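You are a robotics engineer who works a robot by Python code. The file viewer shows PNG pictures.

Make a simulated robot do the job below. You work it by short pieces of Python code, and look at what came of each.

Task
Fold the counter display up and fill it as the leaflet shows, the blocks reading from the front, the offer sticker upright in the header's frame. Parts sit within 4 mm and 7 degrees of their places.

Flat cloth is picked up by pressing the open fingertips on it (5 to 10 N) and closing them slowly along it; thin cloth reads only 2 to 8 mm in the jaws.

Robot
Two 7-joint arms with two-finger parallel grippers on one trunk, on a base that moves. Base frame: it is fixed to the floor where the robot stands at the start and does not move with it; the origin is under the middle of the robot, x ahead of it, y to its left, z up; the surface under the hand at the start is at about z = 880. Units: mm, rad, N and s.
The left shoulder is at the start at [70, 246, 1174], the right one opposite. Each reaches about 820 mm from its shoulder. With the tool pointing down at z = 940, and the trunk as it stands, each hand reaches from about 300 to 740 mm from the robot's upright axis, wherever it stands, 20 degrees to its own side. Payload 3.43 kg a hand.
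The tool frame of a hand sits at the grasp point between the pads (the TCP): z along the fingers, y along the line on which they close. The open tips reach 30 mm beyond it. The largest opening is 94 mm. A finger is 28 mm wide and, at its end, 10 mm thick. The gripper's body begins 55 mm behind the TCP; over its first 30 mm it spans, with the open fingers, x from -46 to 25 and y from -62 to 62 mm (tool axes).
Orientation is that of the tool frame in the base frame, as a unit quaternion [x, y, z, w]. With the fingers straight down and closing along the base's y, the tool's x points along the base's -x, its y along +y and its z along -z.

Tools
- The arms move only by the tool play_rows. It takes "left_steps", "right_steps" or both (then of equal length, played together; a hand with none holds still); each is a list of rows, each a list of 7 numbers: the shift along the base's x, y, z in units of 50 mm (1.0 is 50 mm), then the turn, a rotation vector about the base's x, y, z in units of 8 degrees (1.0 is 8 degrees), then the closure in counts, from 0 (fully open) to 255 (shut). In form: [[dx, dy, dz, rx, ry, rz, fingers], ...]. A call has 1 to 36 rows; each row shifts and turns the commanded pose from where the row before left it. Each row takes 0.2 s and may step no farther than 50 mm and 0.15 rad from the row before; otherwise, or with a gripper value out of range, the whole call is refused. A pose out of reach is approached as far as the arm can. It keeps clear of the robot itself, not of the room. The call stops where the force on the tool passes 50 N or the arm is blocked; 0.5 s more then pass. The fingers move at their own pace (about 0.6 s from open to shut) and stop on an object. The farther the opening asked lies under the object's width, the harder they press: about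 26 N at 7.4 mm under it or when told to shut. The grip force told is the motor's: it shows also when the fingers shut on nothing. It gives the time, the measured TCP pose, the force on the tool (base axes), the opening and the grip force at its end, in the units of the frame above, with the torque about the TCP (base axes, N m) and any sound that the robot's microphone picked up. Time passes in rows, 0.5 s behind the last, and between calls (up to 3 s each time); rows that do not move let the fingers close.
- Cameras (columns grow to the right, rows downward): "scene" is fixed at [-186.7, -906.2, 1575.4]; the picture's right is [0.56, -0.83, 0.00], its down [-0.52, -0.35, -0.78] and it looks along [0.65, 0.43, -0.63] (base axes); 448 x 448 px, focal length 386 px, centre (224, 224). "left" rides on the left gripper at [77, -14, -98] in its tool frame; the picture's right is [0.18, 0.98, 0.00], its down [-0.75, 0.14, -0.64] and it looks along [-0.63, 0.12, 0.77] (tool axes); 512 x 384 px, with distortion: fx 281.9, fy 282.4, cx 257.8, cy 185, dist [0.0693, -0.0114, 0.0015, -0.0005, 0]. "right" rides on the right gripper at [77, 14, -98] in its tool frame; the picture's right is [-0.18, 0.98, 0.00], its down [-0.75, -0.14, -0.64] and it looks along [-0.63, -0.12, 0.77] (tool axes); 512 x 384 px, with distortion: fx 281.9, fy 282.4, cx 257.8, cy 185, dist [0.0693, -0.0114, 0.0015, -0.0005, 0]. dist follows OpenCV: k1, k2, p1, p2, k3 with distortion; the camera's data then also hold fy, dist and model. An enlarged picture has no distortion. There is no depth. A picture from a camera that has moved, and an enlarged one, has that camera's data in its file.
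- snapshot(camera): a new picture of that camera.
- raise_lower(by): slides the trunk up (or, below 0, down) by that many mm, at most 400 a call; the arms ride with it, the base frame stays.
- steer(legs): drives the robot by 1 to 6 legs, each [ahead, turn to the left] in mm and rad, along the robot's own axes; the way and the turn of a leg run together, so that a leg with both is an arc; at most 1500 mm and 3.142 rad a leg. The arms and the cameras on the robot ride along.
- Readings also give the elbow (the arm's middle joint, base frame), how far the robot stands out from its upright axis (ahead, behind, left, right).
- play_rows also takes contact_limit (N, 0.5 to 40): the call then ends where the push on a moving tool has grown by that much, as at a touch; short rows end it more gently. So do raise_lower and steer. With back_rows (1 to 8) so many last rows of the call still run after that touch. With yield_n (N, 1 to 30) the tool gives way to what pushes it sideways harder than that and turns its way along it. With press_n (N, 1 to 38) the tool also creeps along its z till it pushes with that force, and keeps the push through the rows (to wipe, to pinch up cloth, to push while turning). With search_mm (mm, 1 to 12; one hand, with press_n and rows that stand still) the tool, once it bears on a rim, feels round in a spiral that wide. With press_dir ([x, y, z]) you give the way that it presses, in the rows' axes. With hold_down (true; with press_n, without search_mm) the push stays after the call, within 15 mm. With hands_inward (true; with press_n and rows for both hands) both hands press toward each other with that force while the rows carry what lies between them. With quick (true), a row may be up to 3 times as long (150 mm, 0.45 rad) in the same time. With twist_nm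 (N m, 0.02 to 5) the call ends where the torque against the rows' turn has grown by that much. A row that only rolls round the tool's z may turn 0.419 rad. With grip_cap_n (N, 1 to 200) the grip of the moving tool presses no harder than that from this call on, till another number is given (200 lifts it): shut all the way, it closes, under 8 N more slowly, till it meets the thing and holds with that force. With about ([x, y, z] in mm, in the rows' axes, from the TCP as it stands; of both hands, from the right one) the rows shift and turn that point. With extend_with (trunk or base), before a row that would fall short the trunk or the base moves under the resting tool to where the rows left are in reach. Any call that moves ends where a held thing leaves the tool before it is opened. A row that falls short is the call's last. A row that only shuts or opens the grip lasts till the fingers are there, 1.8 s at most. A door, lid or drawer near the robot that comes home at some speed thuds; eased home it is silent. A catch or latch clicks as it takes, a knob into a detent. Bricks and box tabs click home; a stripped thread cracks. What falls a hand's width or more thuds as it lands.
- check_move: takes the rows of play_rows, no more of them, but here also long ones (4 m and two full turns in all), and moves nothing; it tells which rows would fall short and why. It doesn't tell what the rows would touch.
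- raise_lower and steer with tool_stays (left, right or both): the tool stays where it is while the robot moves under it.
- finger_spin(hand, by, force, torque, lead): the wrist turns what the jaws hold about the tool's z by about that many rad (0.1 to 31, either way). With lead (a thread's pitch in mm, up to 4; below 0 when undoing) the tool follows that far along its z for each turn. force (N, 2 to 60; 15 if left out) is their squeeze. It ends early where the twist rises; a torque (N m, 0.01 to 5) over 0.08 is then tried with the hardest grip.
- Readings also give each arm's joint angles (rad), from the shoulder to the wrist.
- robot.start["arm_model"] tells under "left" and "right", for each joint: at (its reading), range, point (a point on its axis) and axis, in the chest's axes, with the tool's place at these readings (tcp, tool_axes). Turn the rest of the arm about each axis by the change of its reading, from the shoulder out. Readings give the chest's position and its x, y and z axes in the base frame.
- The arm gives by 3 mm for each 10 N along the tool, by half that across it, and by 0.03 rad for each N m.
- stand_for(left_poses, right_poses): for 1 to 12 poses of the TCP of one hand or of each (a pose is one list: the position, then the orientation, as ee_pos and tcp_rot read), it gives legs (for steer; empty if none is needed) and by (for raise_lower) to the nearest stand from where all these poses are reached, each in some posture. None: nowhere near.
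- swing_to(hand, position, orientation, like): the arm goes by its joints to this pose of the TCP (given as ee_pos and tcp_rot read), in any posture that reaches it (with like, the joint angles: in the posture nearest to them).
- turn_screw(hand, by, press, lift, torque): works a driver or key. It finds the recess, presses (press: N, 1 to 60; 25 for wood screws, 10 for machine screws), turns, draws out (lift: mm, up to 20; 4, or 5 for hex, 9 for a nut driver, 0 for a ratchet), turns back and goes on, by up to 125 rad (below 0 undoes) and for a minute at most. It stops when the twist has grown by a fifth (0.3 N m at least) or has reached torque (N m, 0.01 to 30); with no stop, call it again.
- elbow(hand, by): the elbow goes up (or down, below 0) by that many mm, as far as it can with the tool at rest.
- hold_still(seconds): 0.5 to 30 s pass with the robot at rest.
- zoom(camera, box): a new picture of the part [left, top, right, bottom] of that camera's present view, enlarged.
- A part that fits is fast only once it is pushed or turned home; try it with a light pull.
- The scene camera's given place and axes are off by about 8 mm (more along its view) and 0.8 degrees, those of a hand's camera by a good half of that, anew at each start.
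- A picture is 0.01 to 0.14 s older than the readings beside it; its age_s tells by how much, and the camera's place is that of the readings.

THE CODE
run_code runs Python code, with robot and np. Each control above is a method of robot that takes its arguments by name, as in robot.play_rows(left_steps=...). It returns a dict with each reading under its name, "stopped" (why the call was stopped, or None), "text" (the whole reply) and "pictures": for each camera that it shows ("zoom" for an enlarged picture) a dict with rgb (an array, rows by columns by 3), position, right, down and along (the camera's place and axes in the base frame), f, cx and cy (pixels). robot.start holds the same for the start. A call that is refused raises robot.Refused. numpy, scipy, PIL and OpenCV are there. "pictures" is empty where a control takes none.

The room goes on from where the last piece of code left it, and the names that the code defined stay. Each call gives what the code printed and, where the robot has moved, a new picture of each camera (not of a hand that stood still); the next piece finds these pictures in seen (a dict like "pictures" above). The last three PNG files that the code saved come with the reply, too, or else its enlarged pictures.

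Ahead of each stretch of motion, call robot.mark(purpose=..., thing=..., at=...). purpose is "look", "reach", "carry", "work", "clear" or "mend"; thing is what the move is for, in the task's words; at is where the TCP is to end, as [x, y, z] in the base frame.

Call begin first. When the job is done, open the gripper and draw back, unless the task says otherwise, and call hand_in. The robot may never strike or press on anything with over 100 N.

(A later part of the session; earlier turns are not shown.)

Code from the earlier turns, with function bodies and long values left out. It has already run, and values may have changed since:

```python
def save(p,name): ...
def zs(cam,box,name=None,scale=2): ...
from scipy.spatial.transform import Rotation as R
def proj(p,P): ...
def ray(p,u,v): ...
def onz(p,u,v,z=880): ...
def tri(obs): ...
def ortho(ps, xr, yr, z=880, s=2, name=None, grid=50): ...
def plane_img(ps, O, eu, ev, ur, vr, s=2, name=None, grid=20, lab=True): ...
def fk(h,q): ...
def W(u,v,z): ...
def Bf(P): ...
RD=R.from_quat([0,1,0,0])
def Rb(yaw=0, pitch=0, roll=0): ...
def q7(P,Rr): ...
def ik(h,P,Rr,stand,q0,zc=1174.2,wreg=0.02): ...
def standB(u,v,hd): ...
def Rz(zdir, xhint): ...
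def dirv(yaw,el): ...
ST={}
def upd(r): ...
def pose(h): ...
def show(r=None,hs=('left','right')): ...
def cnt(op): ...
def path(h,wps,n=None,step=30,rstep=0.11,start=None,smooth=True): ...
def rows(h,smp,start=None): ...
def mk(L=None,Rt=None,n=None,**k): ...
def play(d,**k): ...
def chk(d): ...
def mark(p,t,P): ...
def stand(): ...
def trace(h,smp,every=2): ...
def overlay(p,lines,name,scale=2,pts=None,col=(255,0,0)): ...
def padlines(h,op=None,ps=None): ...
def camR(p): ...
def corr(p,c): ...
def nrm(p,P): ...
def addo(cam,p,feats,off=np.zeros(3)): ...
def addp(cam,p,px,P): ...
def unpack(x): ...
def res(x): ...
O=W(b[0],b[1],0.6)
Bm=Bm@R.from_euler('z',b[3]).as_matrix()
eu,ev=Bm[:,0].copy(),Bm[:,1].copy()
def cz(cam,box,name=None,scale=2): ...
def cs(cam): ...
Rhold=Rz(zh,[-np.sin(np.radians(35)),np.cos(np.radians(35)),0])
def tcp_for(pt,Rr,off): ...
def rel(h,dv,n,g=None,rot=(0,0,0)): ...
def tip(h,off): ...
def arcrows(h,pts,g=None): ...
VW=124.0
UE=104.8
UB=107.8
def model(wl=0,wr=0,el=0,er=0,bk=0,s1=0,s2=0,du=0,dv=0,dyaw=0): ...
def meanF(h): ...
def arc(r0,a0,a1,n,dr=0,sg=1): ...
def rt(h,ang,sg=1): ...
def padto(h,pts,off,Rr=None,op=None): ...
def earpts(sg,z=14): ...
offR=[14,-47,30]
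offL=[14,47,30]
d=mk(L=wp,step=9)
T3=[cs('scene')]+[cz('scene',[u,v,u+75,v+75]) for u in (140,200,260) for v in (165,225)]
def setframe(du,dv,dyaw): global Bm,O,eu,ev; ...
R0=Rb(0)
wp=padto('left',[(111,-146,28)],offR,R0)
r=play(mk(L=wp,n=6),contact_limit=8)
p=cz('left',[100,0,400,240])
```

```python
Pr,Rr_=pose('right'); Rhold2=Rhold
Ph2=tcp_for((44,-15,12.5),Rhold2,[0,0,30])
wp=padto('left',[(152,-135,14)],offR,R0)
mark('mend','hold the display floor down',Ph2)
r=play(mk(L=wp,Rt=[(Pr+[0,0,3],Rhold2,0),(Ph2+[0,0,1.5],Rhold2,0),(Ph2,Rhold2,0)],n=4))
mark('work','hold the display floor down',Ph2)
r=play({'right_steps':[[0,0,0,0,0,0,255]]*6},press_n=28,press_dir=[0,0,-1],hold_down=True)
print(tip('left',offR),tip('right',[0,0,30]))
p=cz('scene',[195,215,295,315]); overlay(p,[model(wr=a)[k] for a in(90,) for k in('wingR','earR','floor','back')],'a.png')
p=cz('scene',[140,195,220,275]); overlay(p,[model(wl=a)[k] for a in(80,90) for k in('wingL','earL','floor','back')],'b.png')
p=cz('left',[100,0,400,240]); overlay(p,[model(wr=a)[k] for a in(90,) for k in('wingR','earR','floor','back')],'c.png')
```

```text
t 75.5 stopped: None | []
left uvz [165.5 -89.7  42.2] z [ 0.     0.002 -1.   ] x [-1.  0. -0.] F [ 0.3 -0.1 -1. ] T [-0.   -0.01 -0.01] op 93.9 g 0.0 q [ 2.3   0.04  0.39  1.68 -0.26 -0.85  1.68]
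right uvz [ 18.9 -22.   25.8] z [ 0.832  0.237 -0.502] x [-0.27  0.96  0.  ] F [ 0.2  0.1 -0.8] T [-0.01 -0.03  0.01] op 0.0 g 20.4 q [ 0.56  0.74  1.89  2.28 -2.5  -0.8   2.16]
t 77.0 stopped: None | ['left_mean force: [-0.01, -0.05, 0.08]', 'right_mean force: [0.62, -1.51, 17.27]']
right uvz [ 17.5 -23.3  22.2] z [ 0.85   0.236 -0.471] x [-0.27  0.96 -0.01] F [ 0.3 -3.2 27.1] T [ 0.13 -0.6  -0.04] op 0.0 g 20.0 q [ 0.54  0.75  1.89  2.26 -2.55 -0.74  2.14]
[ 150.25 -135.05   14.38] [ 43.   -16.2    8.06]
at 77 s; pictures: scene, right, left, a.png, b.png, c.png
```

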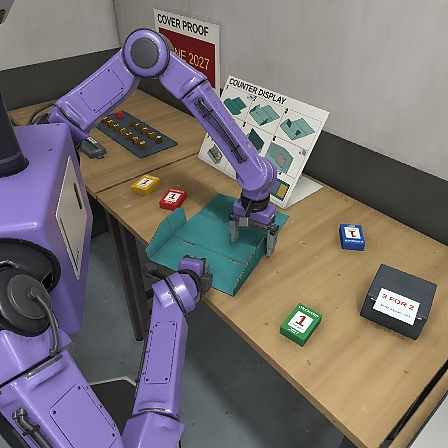

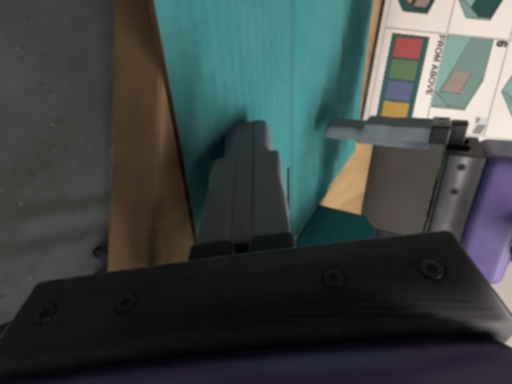

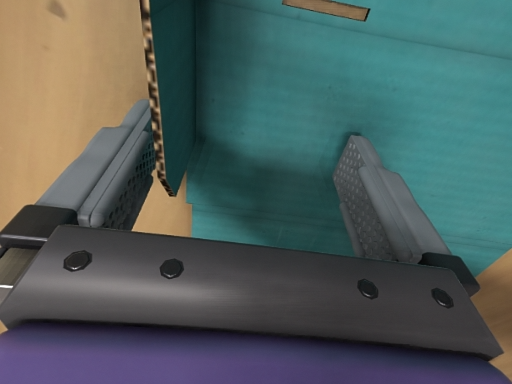

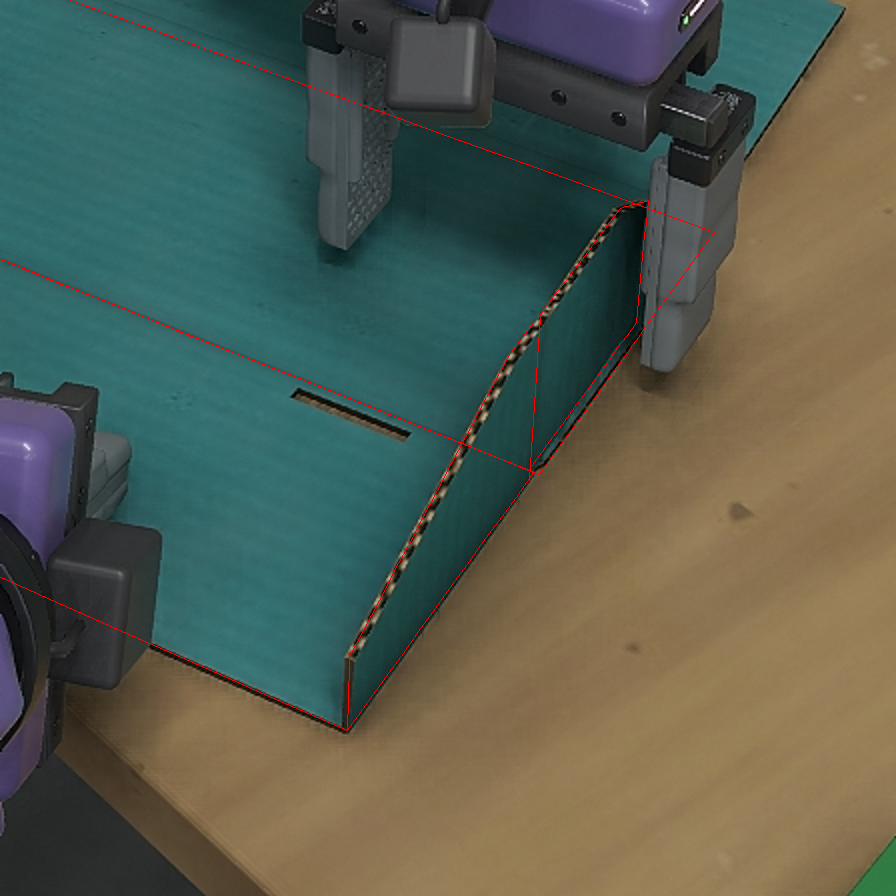

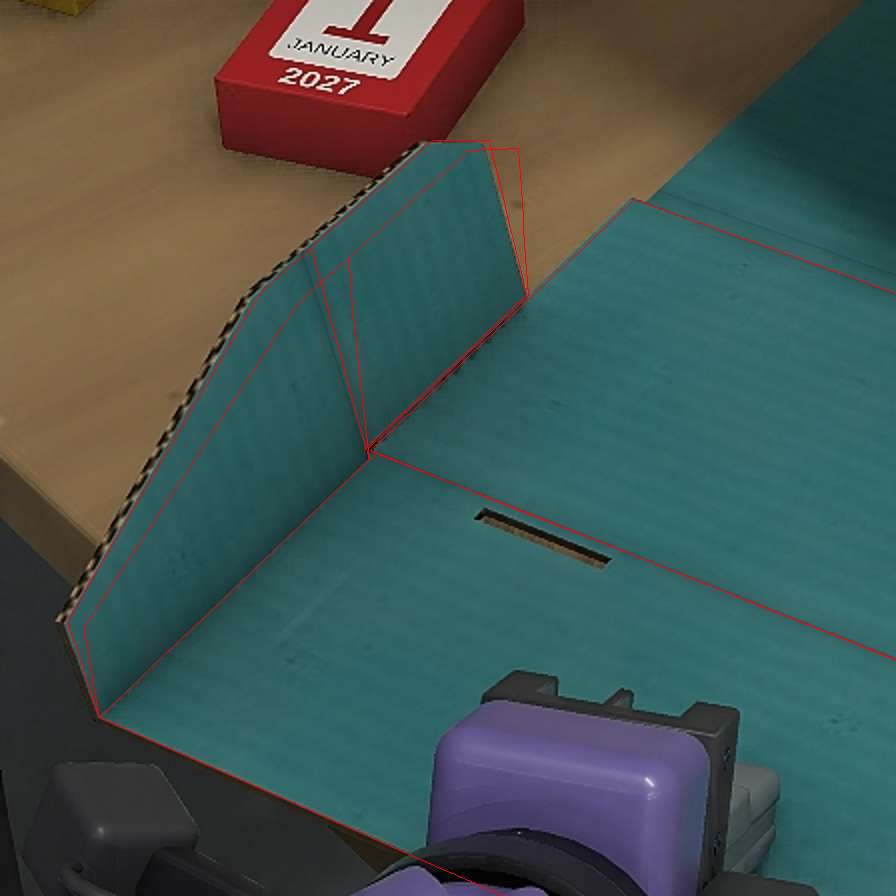

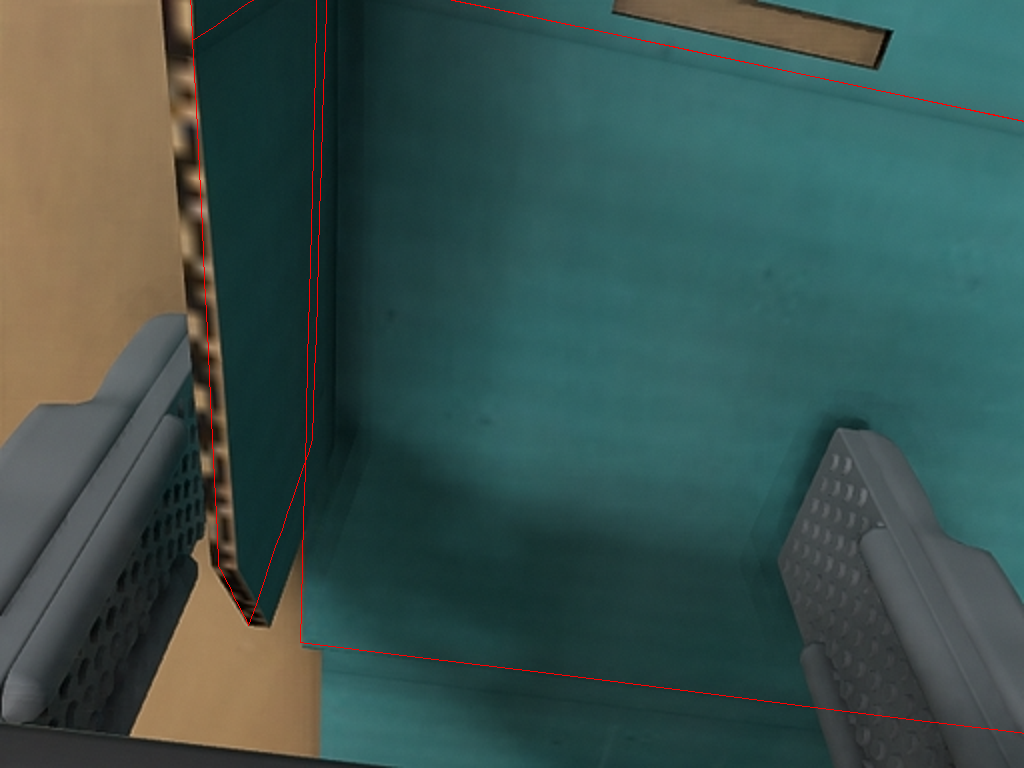

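```python
def earpts(sg,z=17):
    pts=[]
    for a in (0,15,30,45,60,75,88):
        rr=47+8*a/88; t=np.radians(a)
        pts.append((UE+rr*np.cos(t)+np.sin(t)*2, sg*(VW-rr*np.sin(t)+np.cos(t)*2), z))
    for a in (102,114,124):
        rr=42; t=np.radians(a)
        pts.append((UE+rr*np.cos(t)+np.sin(t)*2, sg*(VW-rr*np.sin(t)+np.cos(t)*2-13), z))
    return pts
print(np.round(earpts(-1),1))
wp=padto('left',earpts(-1),offR,R0)
mark('work','fold the right ear in',wp[-1][0])
d=mk(L=wp,step=7); d['left_steps']+=rel('left',[0,0,0],2); c=chk(d)
if 'every row' in c['text']:
    r=play(d,contact_limit=8)
print(tip('left',offR),meanF('left'))
p=cz('scene',[195,215,295,315]); overlay(p,[model(wr=90,er=124)[k] for k in('wingR','earR','floor')],'b.png')
```

```text
[[ 151.8 -126.    17. ]
 [ 152.  -113.4   17. ]
 [ 148.9 -100.9   17. ]
 [ 142.3  -89.3   17. ]
 [ 132.8  -79.6   17. ]
 [ 120.7  -72.5   17. ]
 [ 108.7  -69.1   17. ]
 [  98.   -69.5   17. ]
 [  89.5  -71.8   17. ]
 [  83.   -75.1   17. ]]
19 rows: every row is in reach
t 82.8 stopped: None | ['left_mean force: [1.23, 0.18, 0.4]', 'right_mean force: [0.59, -2.34, 27.44]']
left uvz [ 98.5 -28.4  46.5] z [ 0.006 -0.002 -1.   ] x [-1.    0.   -0.01] F [0.  0.5 0.9] T [0.01 0.03 0.05] op 93.8 g 0.1 q [ 2.49 -0.01  0.41  2.03 -0.32 -0.64  1.77]
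[ 84.56 -75.44  16.52] [1.24 0.09 0.4 ]
at 83 s; pictures: scene, left, b.png
```

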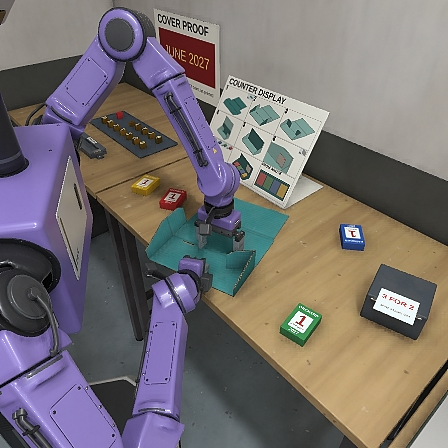

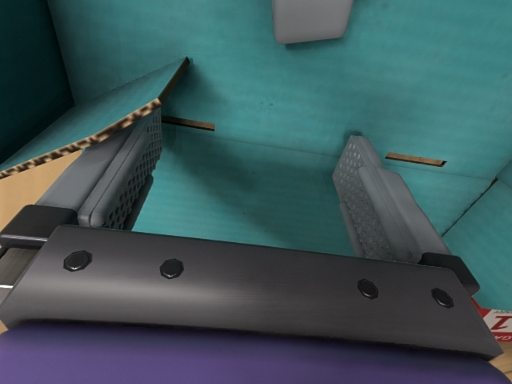

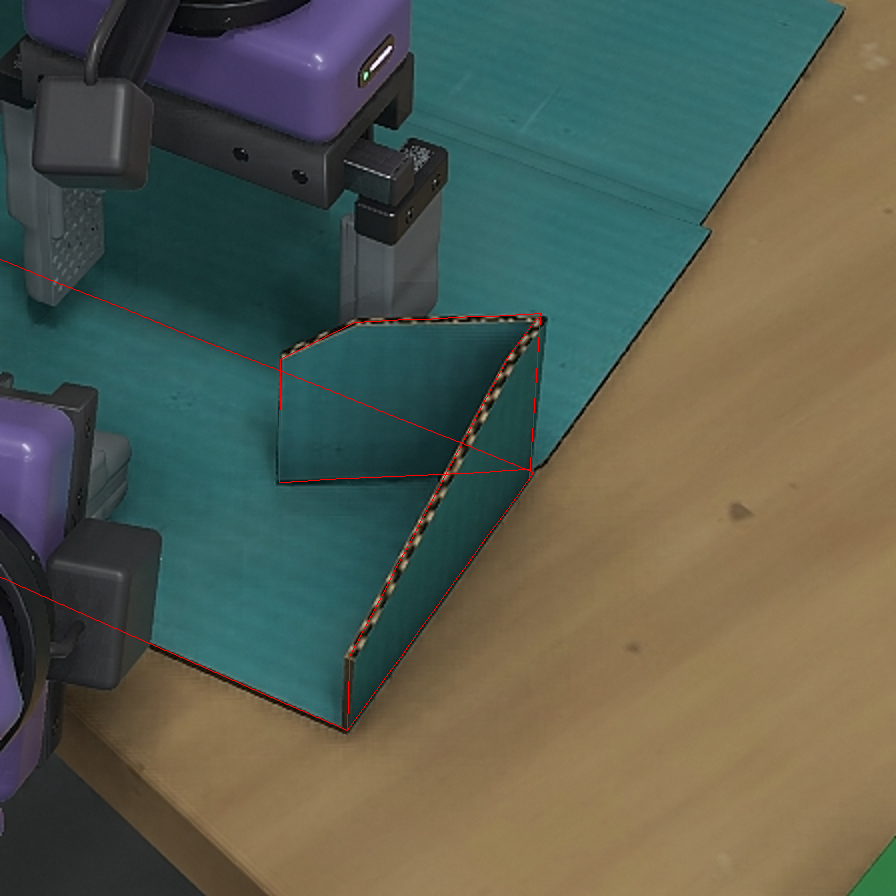

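```python
offLc=[0,47,30]
wp=padto('left',[(110,-70,17),(134,-66,22),(138,-30,62)],offR,R0)+padto('left',[(125,120,78),(100,147,72),(95,148,44)],offLc,R0)
mark('reach','left side flap',wp[-1][0])
r=play(mk(L=wp,step=22)); print(tip('left',offLc))
p=cz('scene',[195,215,295,315]); overlay(p,[model(wr=90,er=a)[k] for a in (80,90) for k in('wingR','earR','floor')],'a.png')
p=cz('left',[170,0,400,240]); overlay(p,[model(wl=a)[k] for a in(80,90) for k in('wingL','earL','floor')],'b.png')
```

```text
t 85.6 stopped: None | []
left uvz [ 94.9 100.1  71.6] z [-0.008  0.    -1.   ] x [-1.    0.    0.01] F [-0.8  0.4  0.2] T [ 0.    0.01 -0.03] op 93.9 g 0.0 q [ 2.81  0.15  0.25  2.48 -0.42 -0.49  1.67]
[ 94.69 147.15  41.61]
at 86 s; pictures: scene, left, a.png, b.png
```

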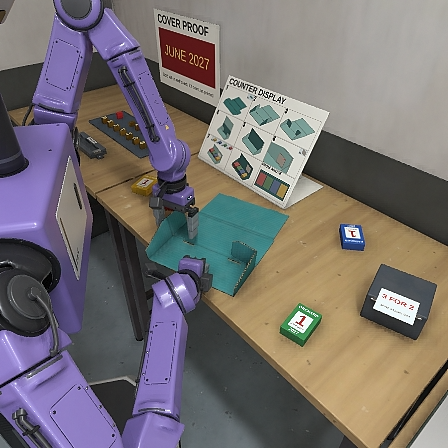

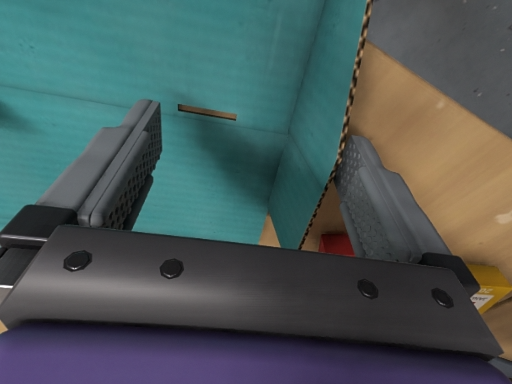

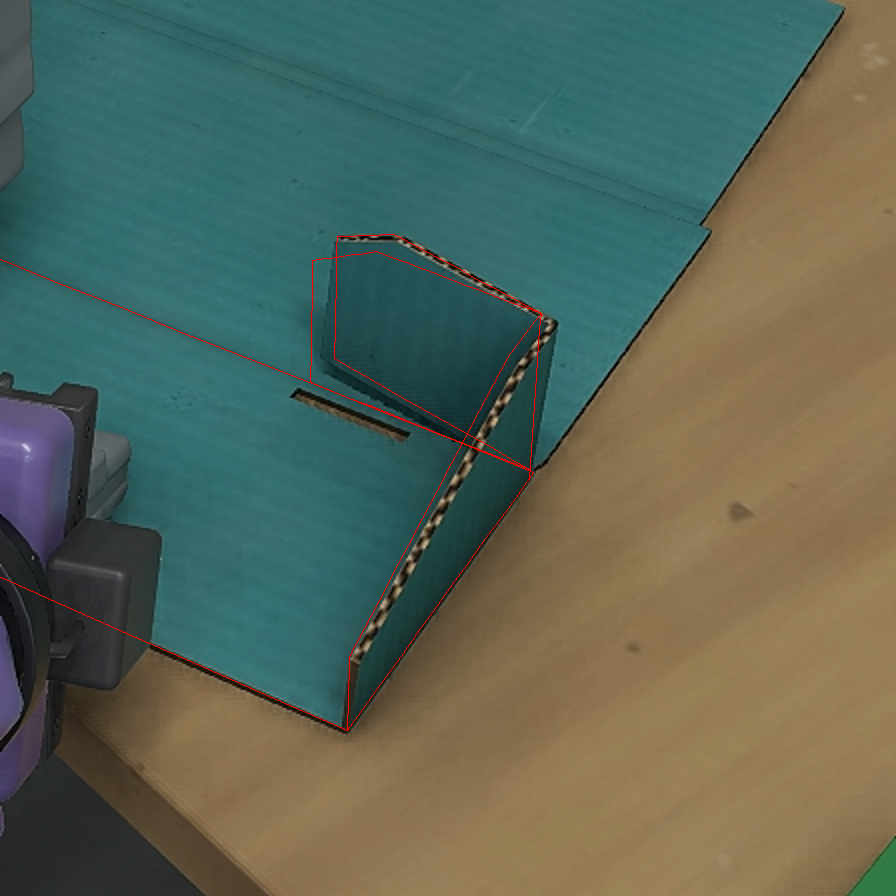

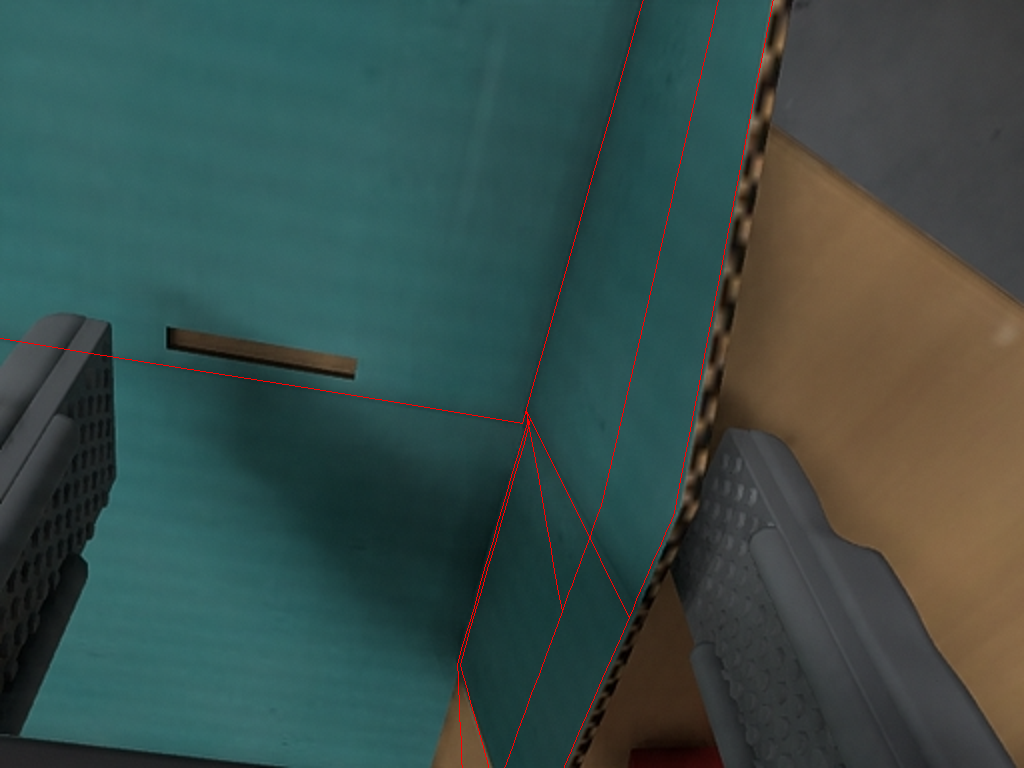

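```python
def wingpt(a,r=45,u=95,sg=1):
    t=np.radians(a); return (u,sg*(VW+r*np.cos(t)+2*np.sin(t)),1.8+r*np.sin(t)-2*np.cos(t))
wp=padto('left',[wingpt(a) for a in (85,100,115,130,138)],offLc,R0)
mark('work','fold the left side up',wp[-1][0])
r=play(mk(L=wp,step=9)); print(tip('left',offLc))
wp=padto('left',[wingpt(a) for a in (125,110,95,85)],offLc,R0)+padto('left',[(90,136,46)],offL,R0)
mark('reach','left ear',tcp_for((152,136,17),R0,offL))
r=play(mk(L=wp,step=7),contact_limit=8); print(tip('left',offLc))
p=cz('left',[170,0,400,240]); overlay(p,[model(wl=a)[k] for a in(80,90) for k in('wingL','earL','floor')],'b.png')
```

```text
t 87.6 stopped: None | []
left uvz [95.6 46.3 66.5] z [ 0.002  0.002 -1.   ] x [-1. -0. -0.] F [-0.9  1.6  2.4] T [0.12 0.   0.04] op 93.9 g 0.1 q [ 2.69  0.09  0.35  2.31 -0.37 -0.56  1.73]
[95.47 93.32 36.59]
t 90.1 stopped: None | []
left uvz [103.6  88.1  74. ] z [ 0.004 -0.004 -1.   ] x [-1. -0. -0.] F [0.4 0.1 0.4] T [ 0.02 -0.    0.03] op 93.9 g 0.2 q [ 2.79  0.17  0.26  2.44 -0.44 -0.53  1.7 ]
[103.45 134.99  43.81]
at 90 s; pictures: scene, left, b.png
```

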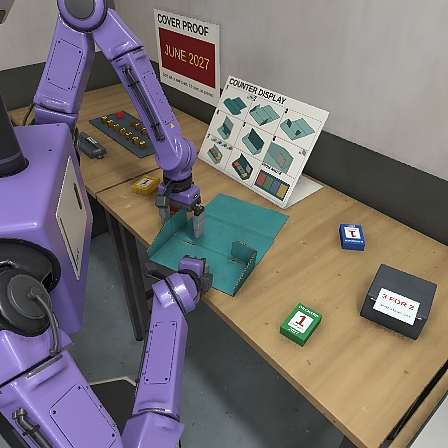

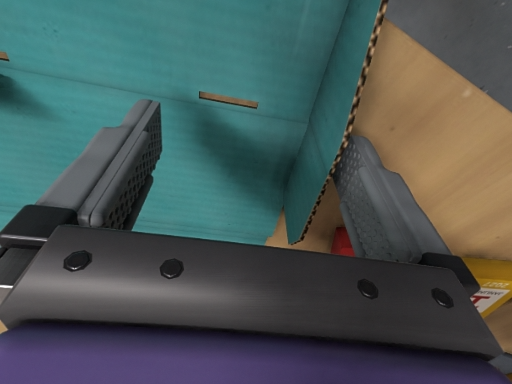

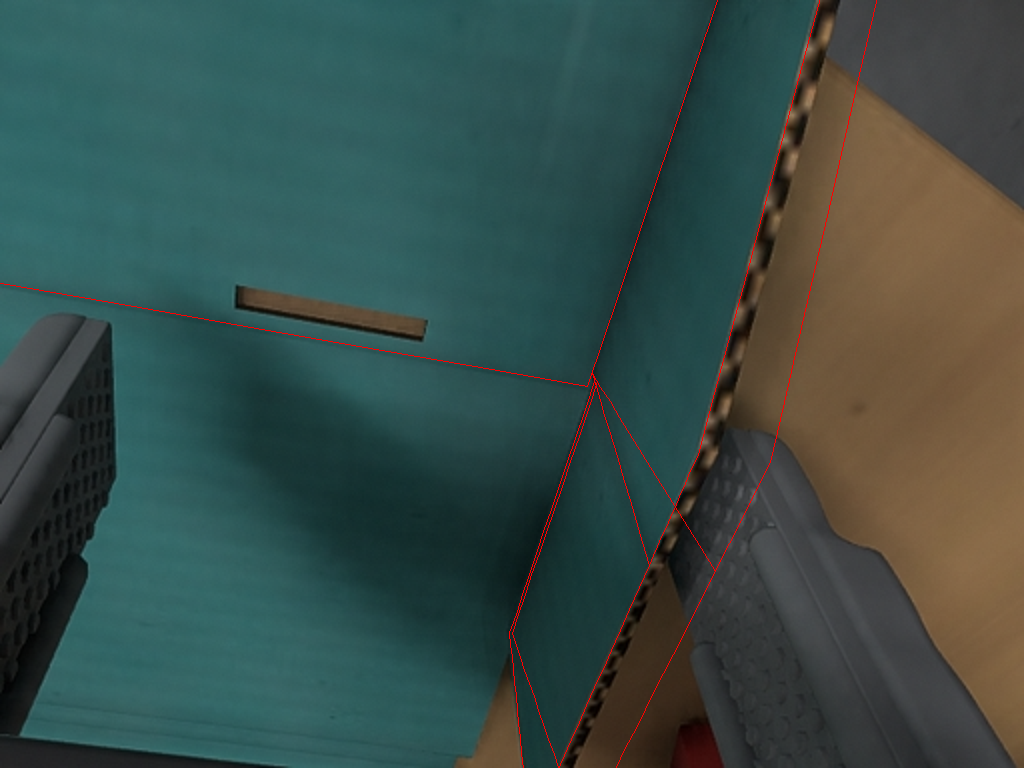

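```python
wp=padto('left',[(130,137,30),(152,134,17)],offL,R0)
r=play(mk(L=wp,n=4)); print(tip('left',offL))
if np.linalg.norm(ST['left_wrist_force'])<2.5:
    wp=padto('left',earpts(1),offL,R0)
    mark('work','fold the left ear in',wp[-1][0])
    d=mk(L=wp,step=7); c=chk(d)
    if 'every row' in c['text']:
        r=play(d,contact_limit=8); print(tip('left',offL))
p=cz('scene',[140,195,240,295]); overlay(p,[model(wl=90,el=124)[k] for k in('wingL','earL','floor')],'b.png')
```

```text
t 91.4 stopped: None | []
left uvz [165.5  89.1  47.4] z [-0.002  0.004 -1.   ] x [-1.    0.01  0.  ] F [-0.3  0.2  0.6] T [0.   0.02 0.01] op 93.9 g 0.1 q [ 2.65  0.24  0.12  2.29 -0.51 -0.53  1.56]
[151.67 136.31  17.62]
17 rows: every row is in reach
t 96.5 stopped: None | []
left uvz [98.2 26.5 48.2] z [ 0.002 -0.004 -1.   ] x [-1. -0. -0.] F [0.7 0.4 0.6] T [ 0.04  0.04 -0.08] op 93.8 g 0.0 q [ 2.6   0.04  0.35  2.23 -0.37 -0.52  1.72]
[84.19 73.41 17.98]
at 97 s; pictures: scene, left, b.png
```

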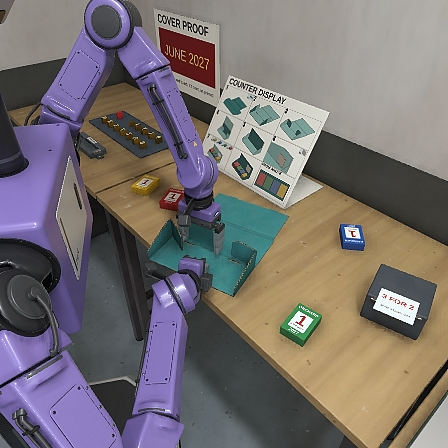

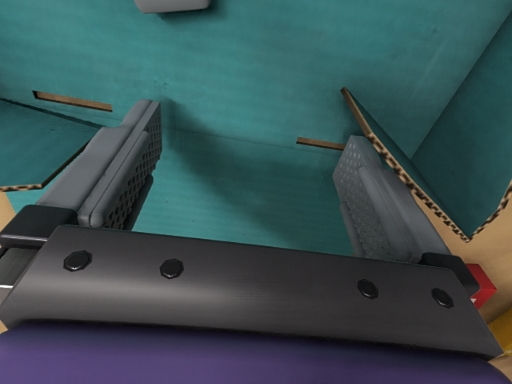

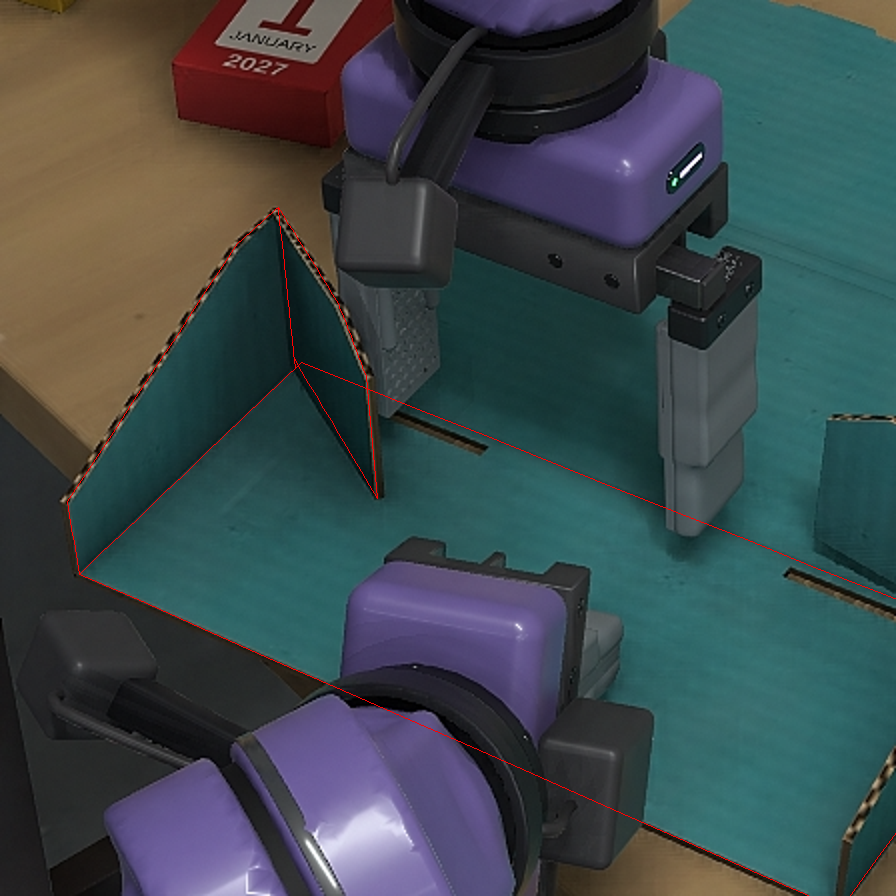

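```python
def Rh(beta): return R.from_matrix(Bm)*R.from_euler('y',beta,degrees=True)*R.from_euler('z',-90,degrees=True)*RD
print(np.round(Bm.T@Rh(2).as_matrix(),3))
FAR=[0,47,30]; NEAR=[0,-47,30]
wp=padto('left',[(100,70,18),(116,68,19)],offL,R0)
mark('clear','left ear',wp[-1][0])
r=play(mk(L=wp,n=6))
wp=[(W(165,15,60),Rb(-8),94),(W(250,5,62),Rb(-55),94),(tcp_for((354,0,14),Rh(1.9),FAR),Rh(1.9),94),(tcp_for((354,0,4),Rh(1.9),FAR),Rh(1.9),94)]
mark('reach','back panel and header',wp[-1][0])
d=mk(L=wp,step=25); c=chk(d)
if 'every row' in c['text']: r=play(d)
print(tip('left',FAR),tip('left',NEAR))
p=cz('scene',[140,185,290,305]); m=model(wl=90,el=85,wr=86,er=82); overlay(p,list(m.values()),'a.png')
p=cz('left',[250,40,450,240]); overlay(p,list(m.values()),'b.png')
```

```text
[[-0.     0.999 -0.035]
 [ 1.     0.    -0.   ]
 [ 0.    -0.035 -0.999]]
t 98.2 stopped: None | []
left uvz [130.   21.6  48. ] z [-0.002  0.004 -1.   ] x [-1. -0.  0.] F [ 0.1  0.4 -0.3] T [ 0.02  0.02 -0.01] op 93.9 g 0.0 q [ 2.55  0.11  0.31  2.15 -0.4  -0.59  1.69]
15 rows: every row is in reach
t 101.7 stopped: None | []
left uvz [307.4  -1.1  36.2] z [-0.034 -0.002 -0.999] x [ 0.  1. -0.] F [ 0.4 -0.3  0.2] T [-0.01 -0.04 -0.03] op 93.9 g 0.2 q [ 2.14  0.66  0.55  1.6  -0.7  -1.16  0.11]
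[353.4   -1.12   4.62] [259.45  -1.1    7.82]
at 102 s; pictures: scene, left, a.png, b.png
```

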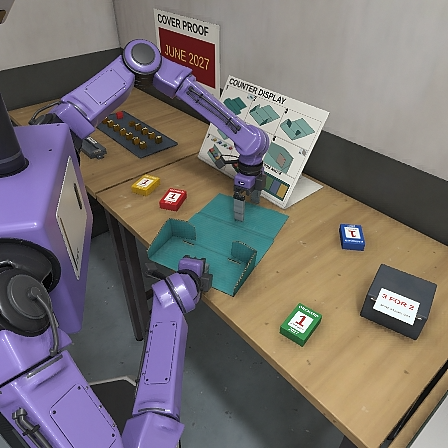

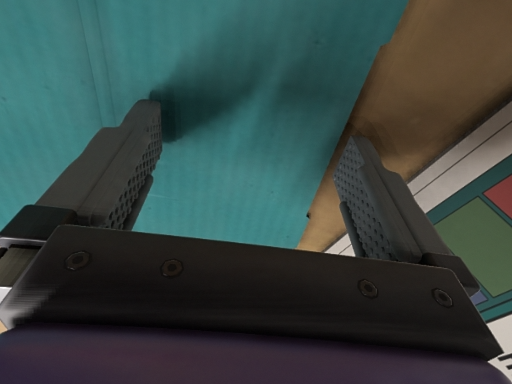

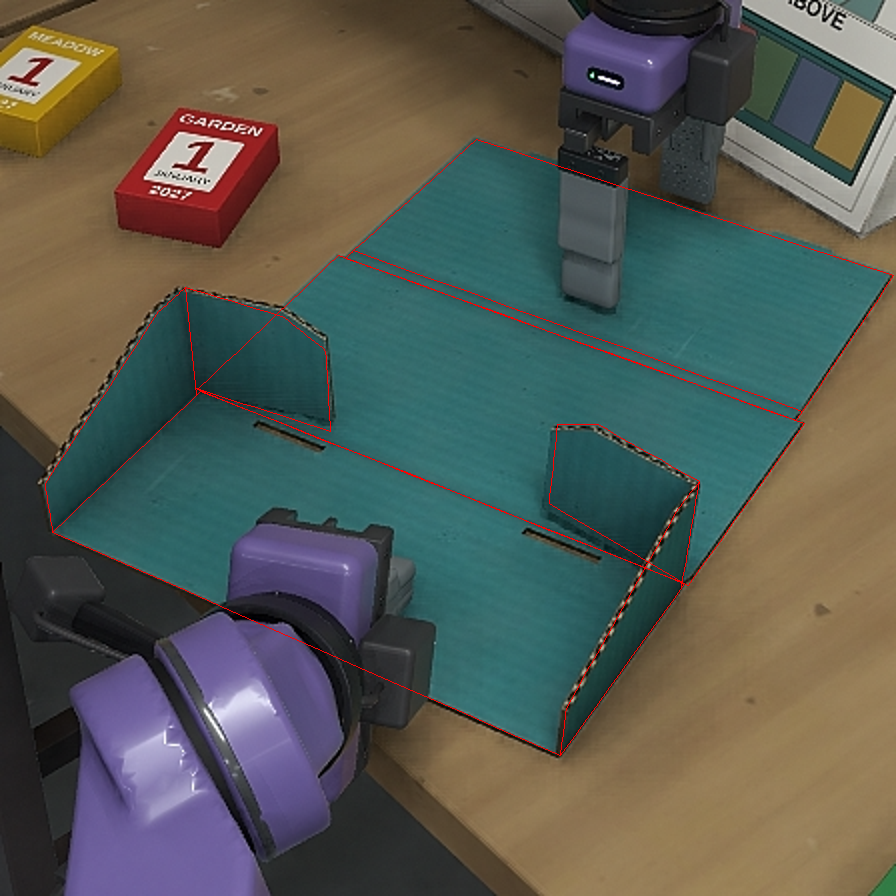

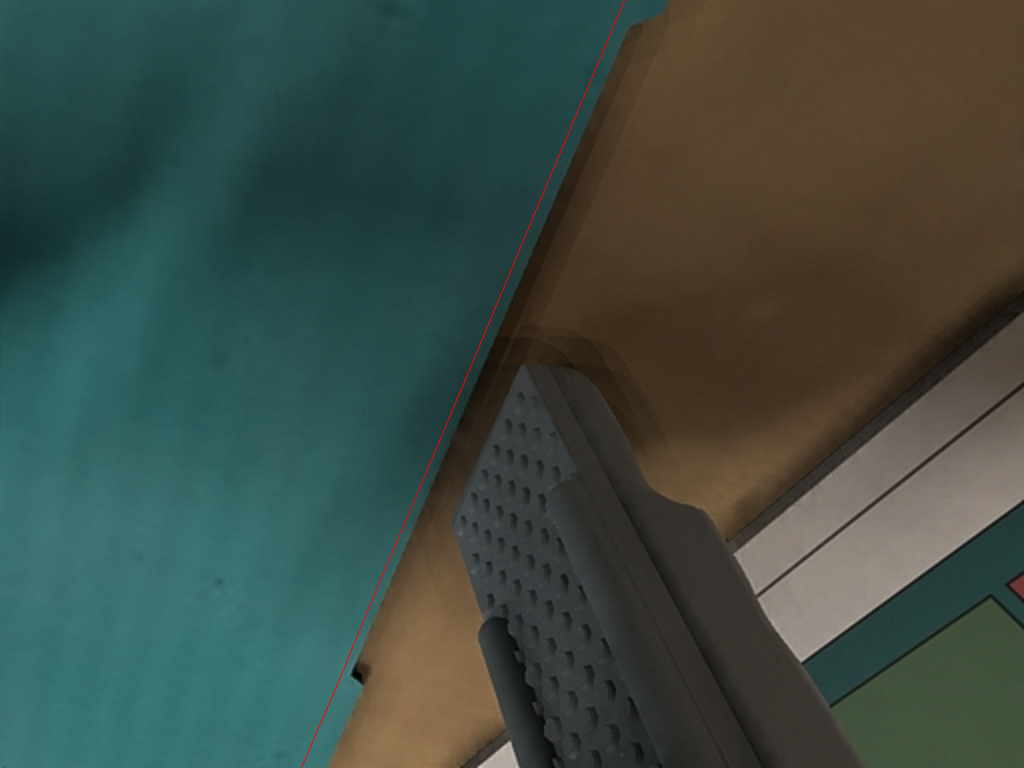

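```python
r=play({'left_steps':rel('left',[0,0,-9],10)},contact_limit=4)
t=tip('left',FAR); print(t,tip('left',NEAR))
r=play({'left_steps':rel('left',[0,0,-0.9],1)+rel('left',[347.9-t[0],0,0],3)+rel('left',[0,0,0],3)})
print(tip('left',FAR),tip('left',NEAR),meanF('left'))
p=cz('left',[290,100,400,210],'a.png')
```

```text
t 104.1 stopped: stopped in row 9 (left hand): the force on the tool changed by as much as was asked; the commanded pose now lies on the row's line, as far along as the tool got | []
left uvz [308.3  -2.1  31.3] z [-0.03 -0.   -1.  ] x [-0.01  1.   -0.  ] F [-0.4  0.7  0.1] T [-0.   -0.01  0.  ] op 93.9 g 0.0 q [ 2.13  0.65  0.55  1.58 -0.7  -1.14  0.11]
[ 3.5436e+02 -1.8800e+00 -8.0000e-02] [260.41  -2.4    2.71]
t 105.5 stopped: None | ['left_mean force: [1.65, -0.37, 2.39]', 'right_mean force: [0.27, -1.82, 26.86]']
left uvz [302.8  -1.6  30.9] z [-0.027 -0.001 -1.   ] x [-0.  1. -0.] F [ 1.8 -0.2  2.1] T [ 0.02 -0.12 -0.03] op 93.9 g 0.0 q [ 2.14  0.65  0.54  1.61 -0.71 -1.13  0.12]
[348.97  -1.53  -0.35] [255.01  -1.78   2.18] [ 1.62 -0.48  2.39]
at 106 s; pictures: scene, left, a.png
```

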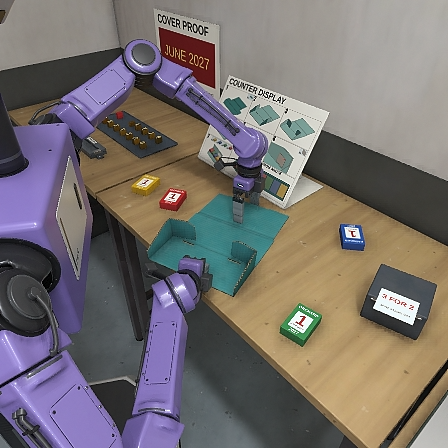

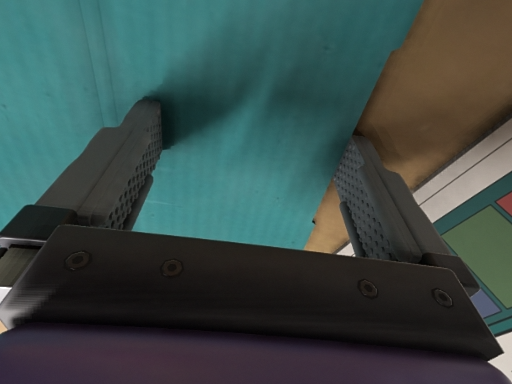

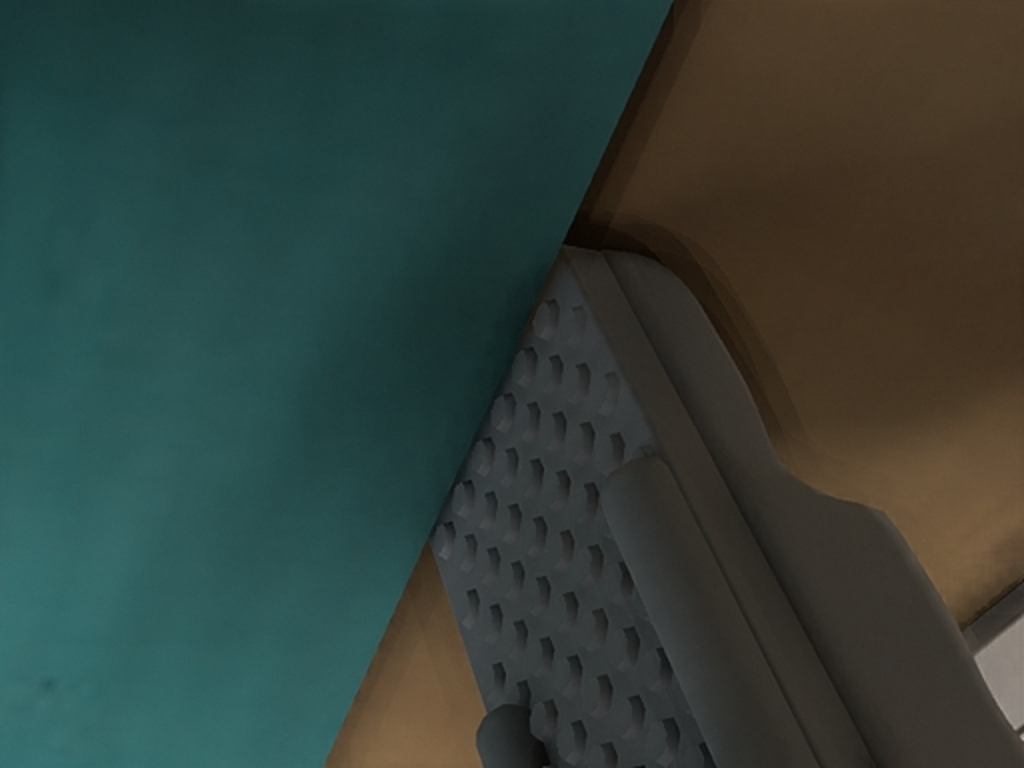

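```python
mark('work','fold the back up',W(290,0,60))
r=play({'left_steps':rel('left',[-1.5,0,0],1)+rel('left',[0,0,0],3)})
print(tip('left',FAR),meanF('left'))
if meanF('left')[0]>3.5:
    r=play({'left_steps':rel('left',[-0.6,0,8],4)+rel('left',[0,0,0],2)})
    print(tip('left',FAR),meanF('left'))
p=cz('left',[290,100,400,210],'a.png')
```

```text
t 106.4 stopped: None | ['left_mean force: [5.29, -0.46, 2.26]', 'right_mean force: [-0.93, -2.35, 27.81]']
left uvz [302.6  -1.6  30.9] z [-0.027 -0.001 -1.   ] x [-0.  1. -0.] F [ 5.5 -0.3  2.4] T [ 0.   -0.08 -0.04] op 93.9 g 0.1 q [ 2.14  0.65  0.54  1.61 -0.71 -1.13  0.12]
[348.77  -1.52  -0.35] [ 5.25 -0.83  2.26]
t 107.7 stopped: None | ['left_mean force: [5.96, -0.24, -1.03]', 'right_mean force: [-1.14, -2.13, 27.72]']
left uvz [302.5  -0.6  36.7] z [-0.027 -0.001 -1.   ] x [-0.  1. -0.] F [ 6.1 -0.4 -0.1] T [-0.01 -0.2  -0.04] op 93.9 g 0.0 q [ 2.15  0.65  0.53  1.62 -0.7  -1.14  0.13]
[348.64  -0.51   5.45] [ 5.93 -0.65 -1.03]
at 108 s; pictures: scene, left, a.png
```

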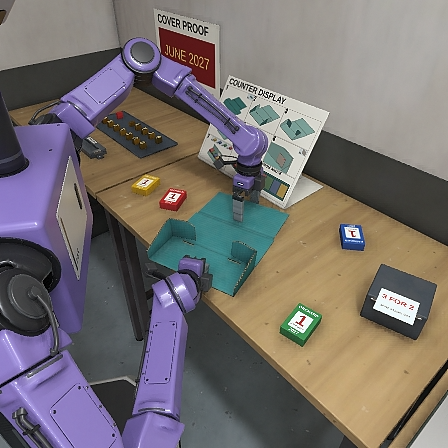

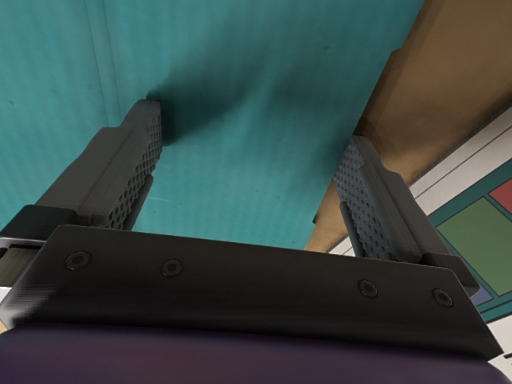

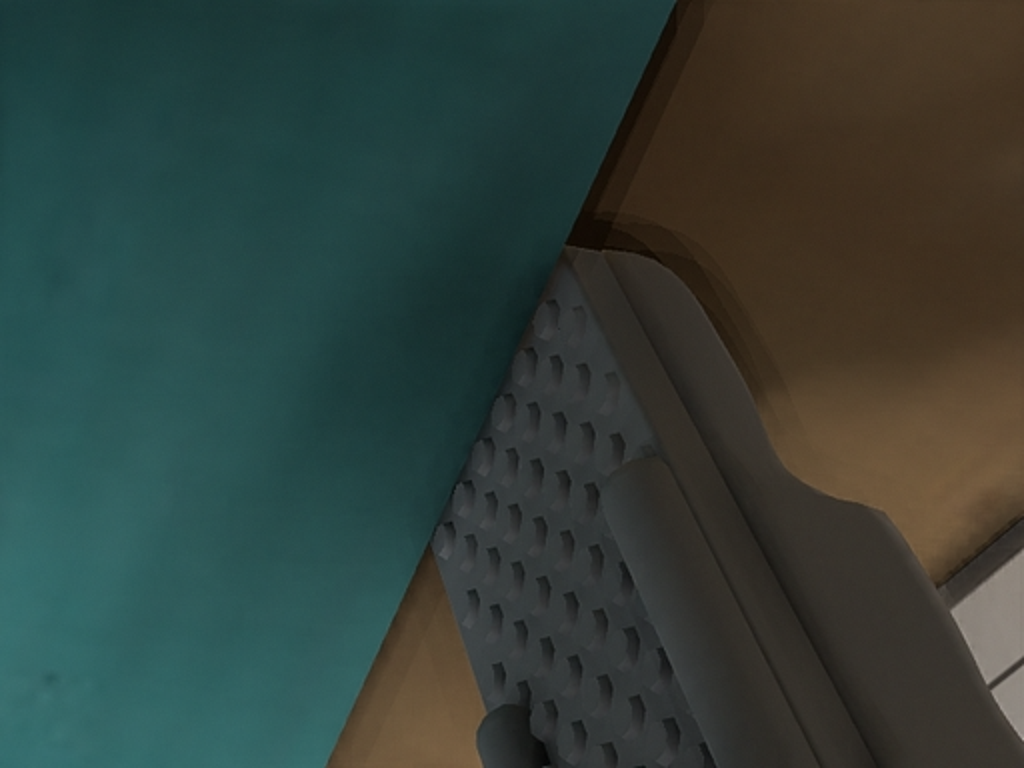

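```python
ctab=([1.2,3,8,14,22,30,40,55,65],[0,-0.3,-1.2,-3.0,-6.0,-9.0,-11.5,-13.5,-16])
def chord(a): 
    c=240.9+np.interp(a,*ctab); t=np.radians(a); return (UB+c*np.cos(t),0,0.5+c*np.sin(t))
mark('work','fold the back up',tcp_for(chord(55),Rh(1.9),FAR))
r=play({'left_steps':arcrows('left',[chord(a) for a in (1.2,2,3,4.2,5.6,7.2,9,11,13,15,17,19)])+rel('left',[0,0,0],2)})
print(tip('left',FAR),meanF('left'),meanF('right'))
p=cz('left',[290,100,400,210],'a.png')
p=cz('scene',[140,165,290,305]); m=model(wl=90,el=85,wr=86,er=82,bk=8,s1=11,s2=11); overlay(p,list(m.values()),'b.png')
```

```text
t 110.7 stopped: None | ['left_mean force: [3.63, -0.25, 1.2]', 'right_mean force: [-1.42, -2.14, 27.83]']
left uvz [283.   0. 110.] z [-0.027 -0.001 -1.   ] x [-0.  1. -0.] F [ 3.4 -0.4  0.2] T [ 0.   -0.13  0.01] op 93.9 g 0.1 q [ 2.34  0.66  0.54  1.7  -0.59 -1.29  0.2 ]
[3.2914e+02 2.1000e-01 7.8750e+01] [ 3.6 -0.5  1.2] [-1.57 -2.04 27.83]
at 111 s; pictures: scene, left, a.png, b.png
```

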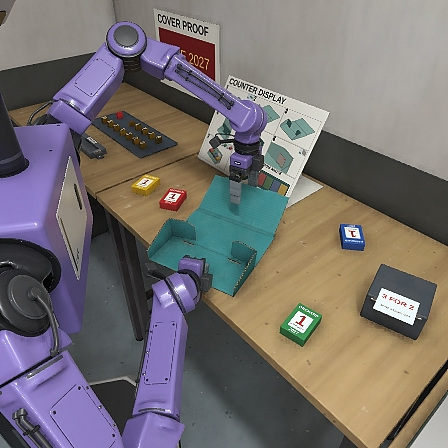

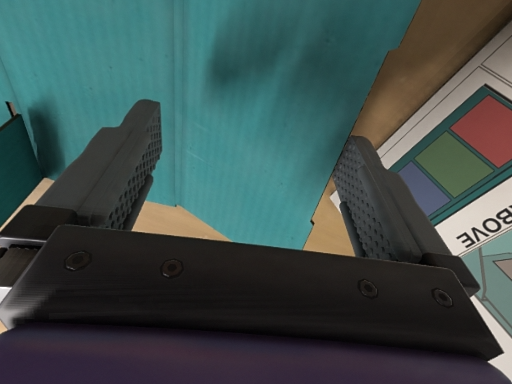

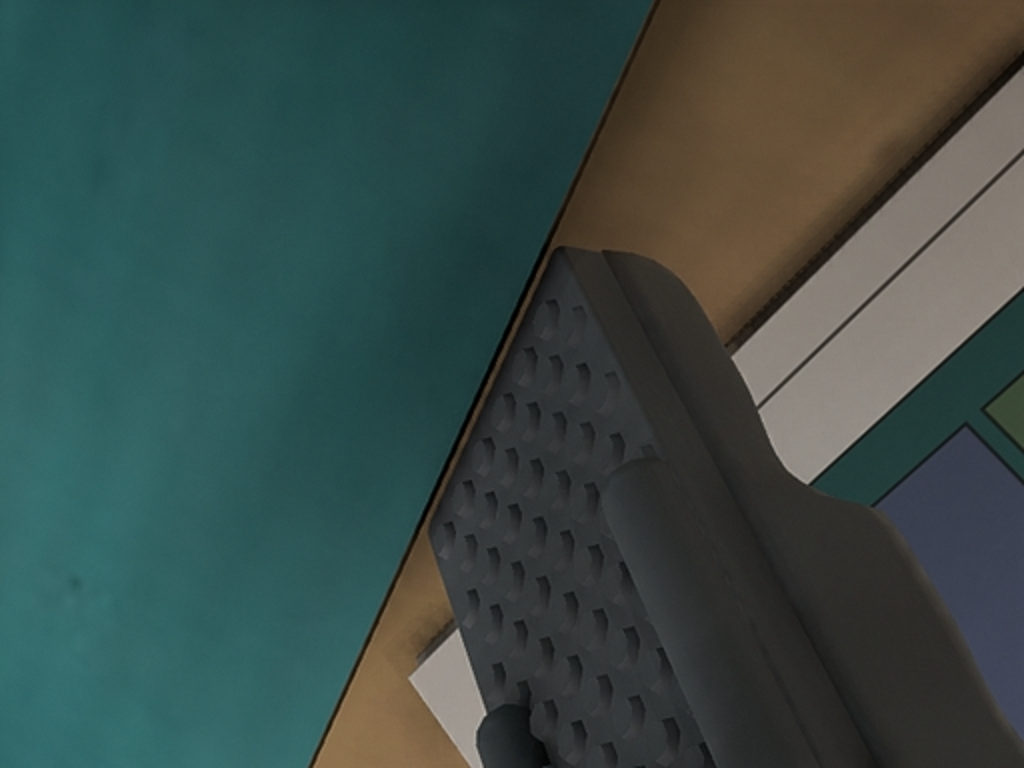

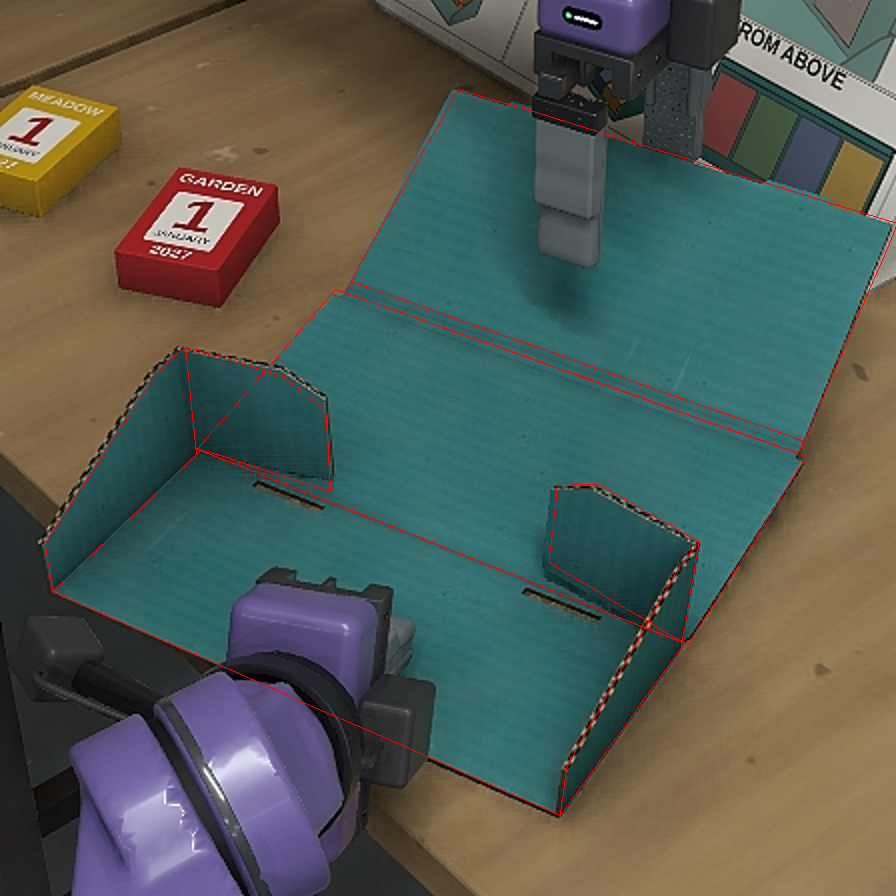

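```python
r=play({'left_steps':arcrows('left',[chord(a) for a in np.arange(19,62.1,2.15)])+rel('left',[0,0,0],3)})
print(tip('left',FAR),meanF('left'),meanF('right'))
p=cz('left',[290,100,400,210],'a.png')
p=cz('scene',[140,145,290,305]); m=model(wl=88,el=88,wr=86,er=88,bk=42,s1=20,s2=20); overlay(p,list(m.values()),'b.png')
```

```text
t 115.3 stopped: None | ['left_mean force: [-0.28, -0.01, -0.26]', 'right_mean force: [0.28, -2.25, 26.47]']
left uvz [164.6  -0.7 230.9] z [-0.03 -0.   -1.  ] x [-0.  1. -0.] F [ 0.3 -0.5 -1.7] T [-0.02 -0.01  0.01] op 93.9 g 0.0 q [ 2.69  0.58  0.63  1.94 -0.31 -1.46  0.46]
[210.71  -0.63 199.52] [-0.28  0.01 -0.26] [ 0.12 -2.26 26.47]
at 115 s; pictures: scene, left, a.png, b.png
```

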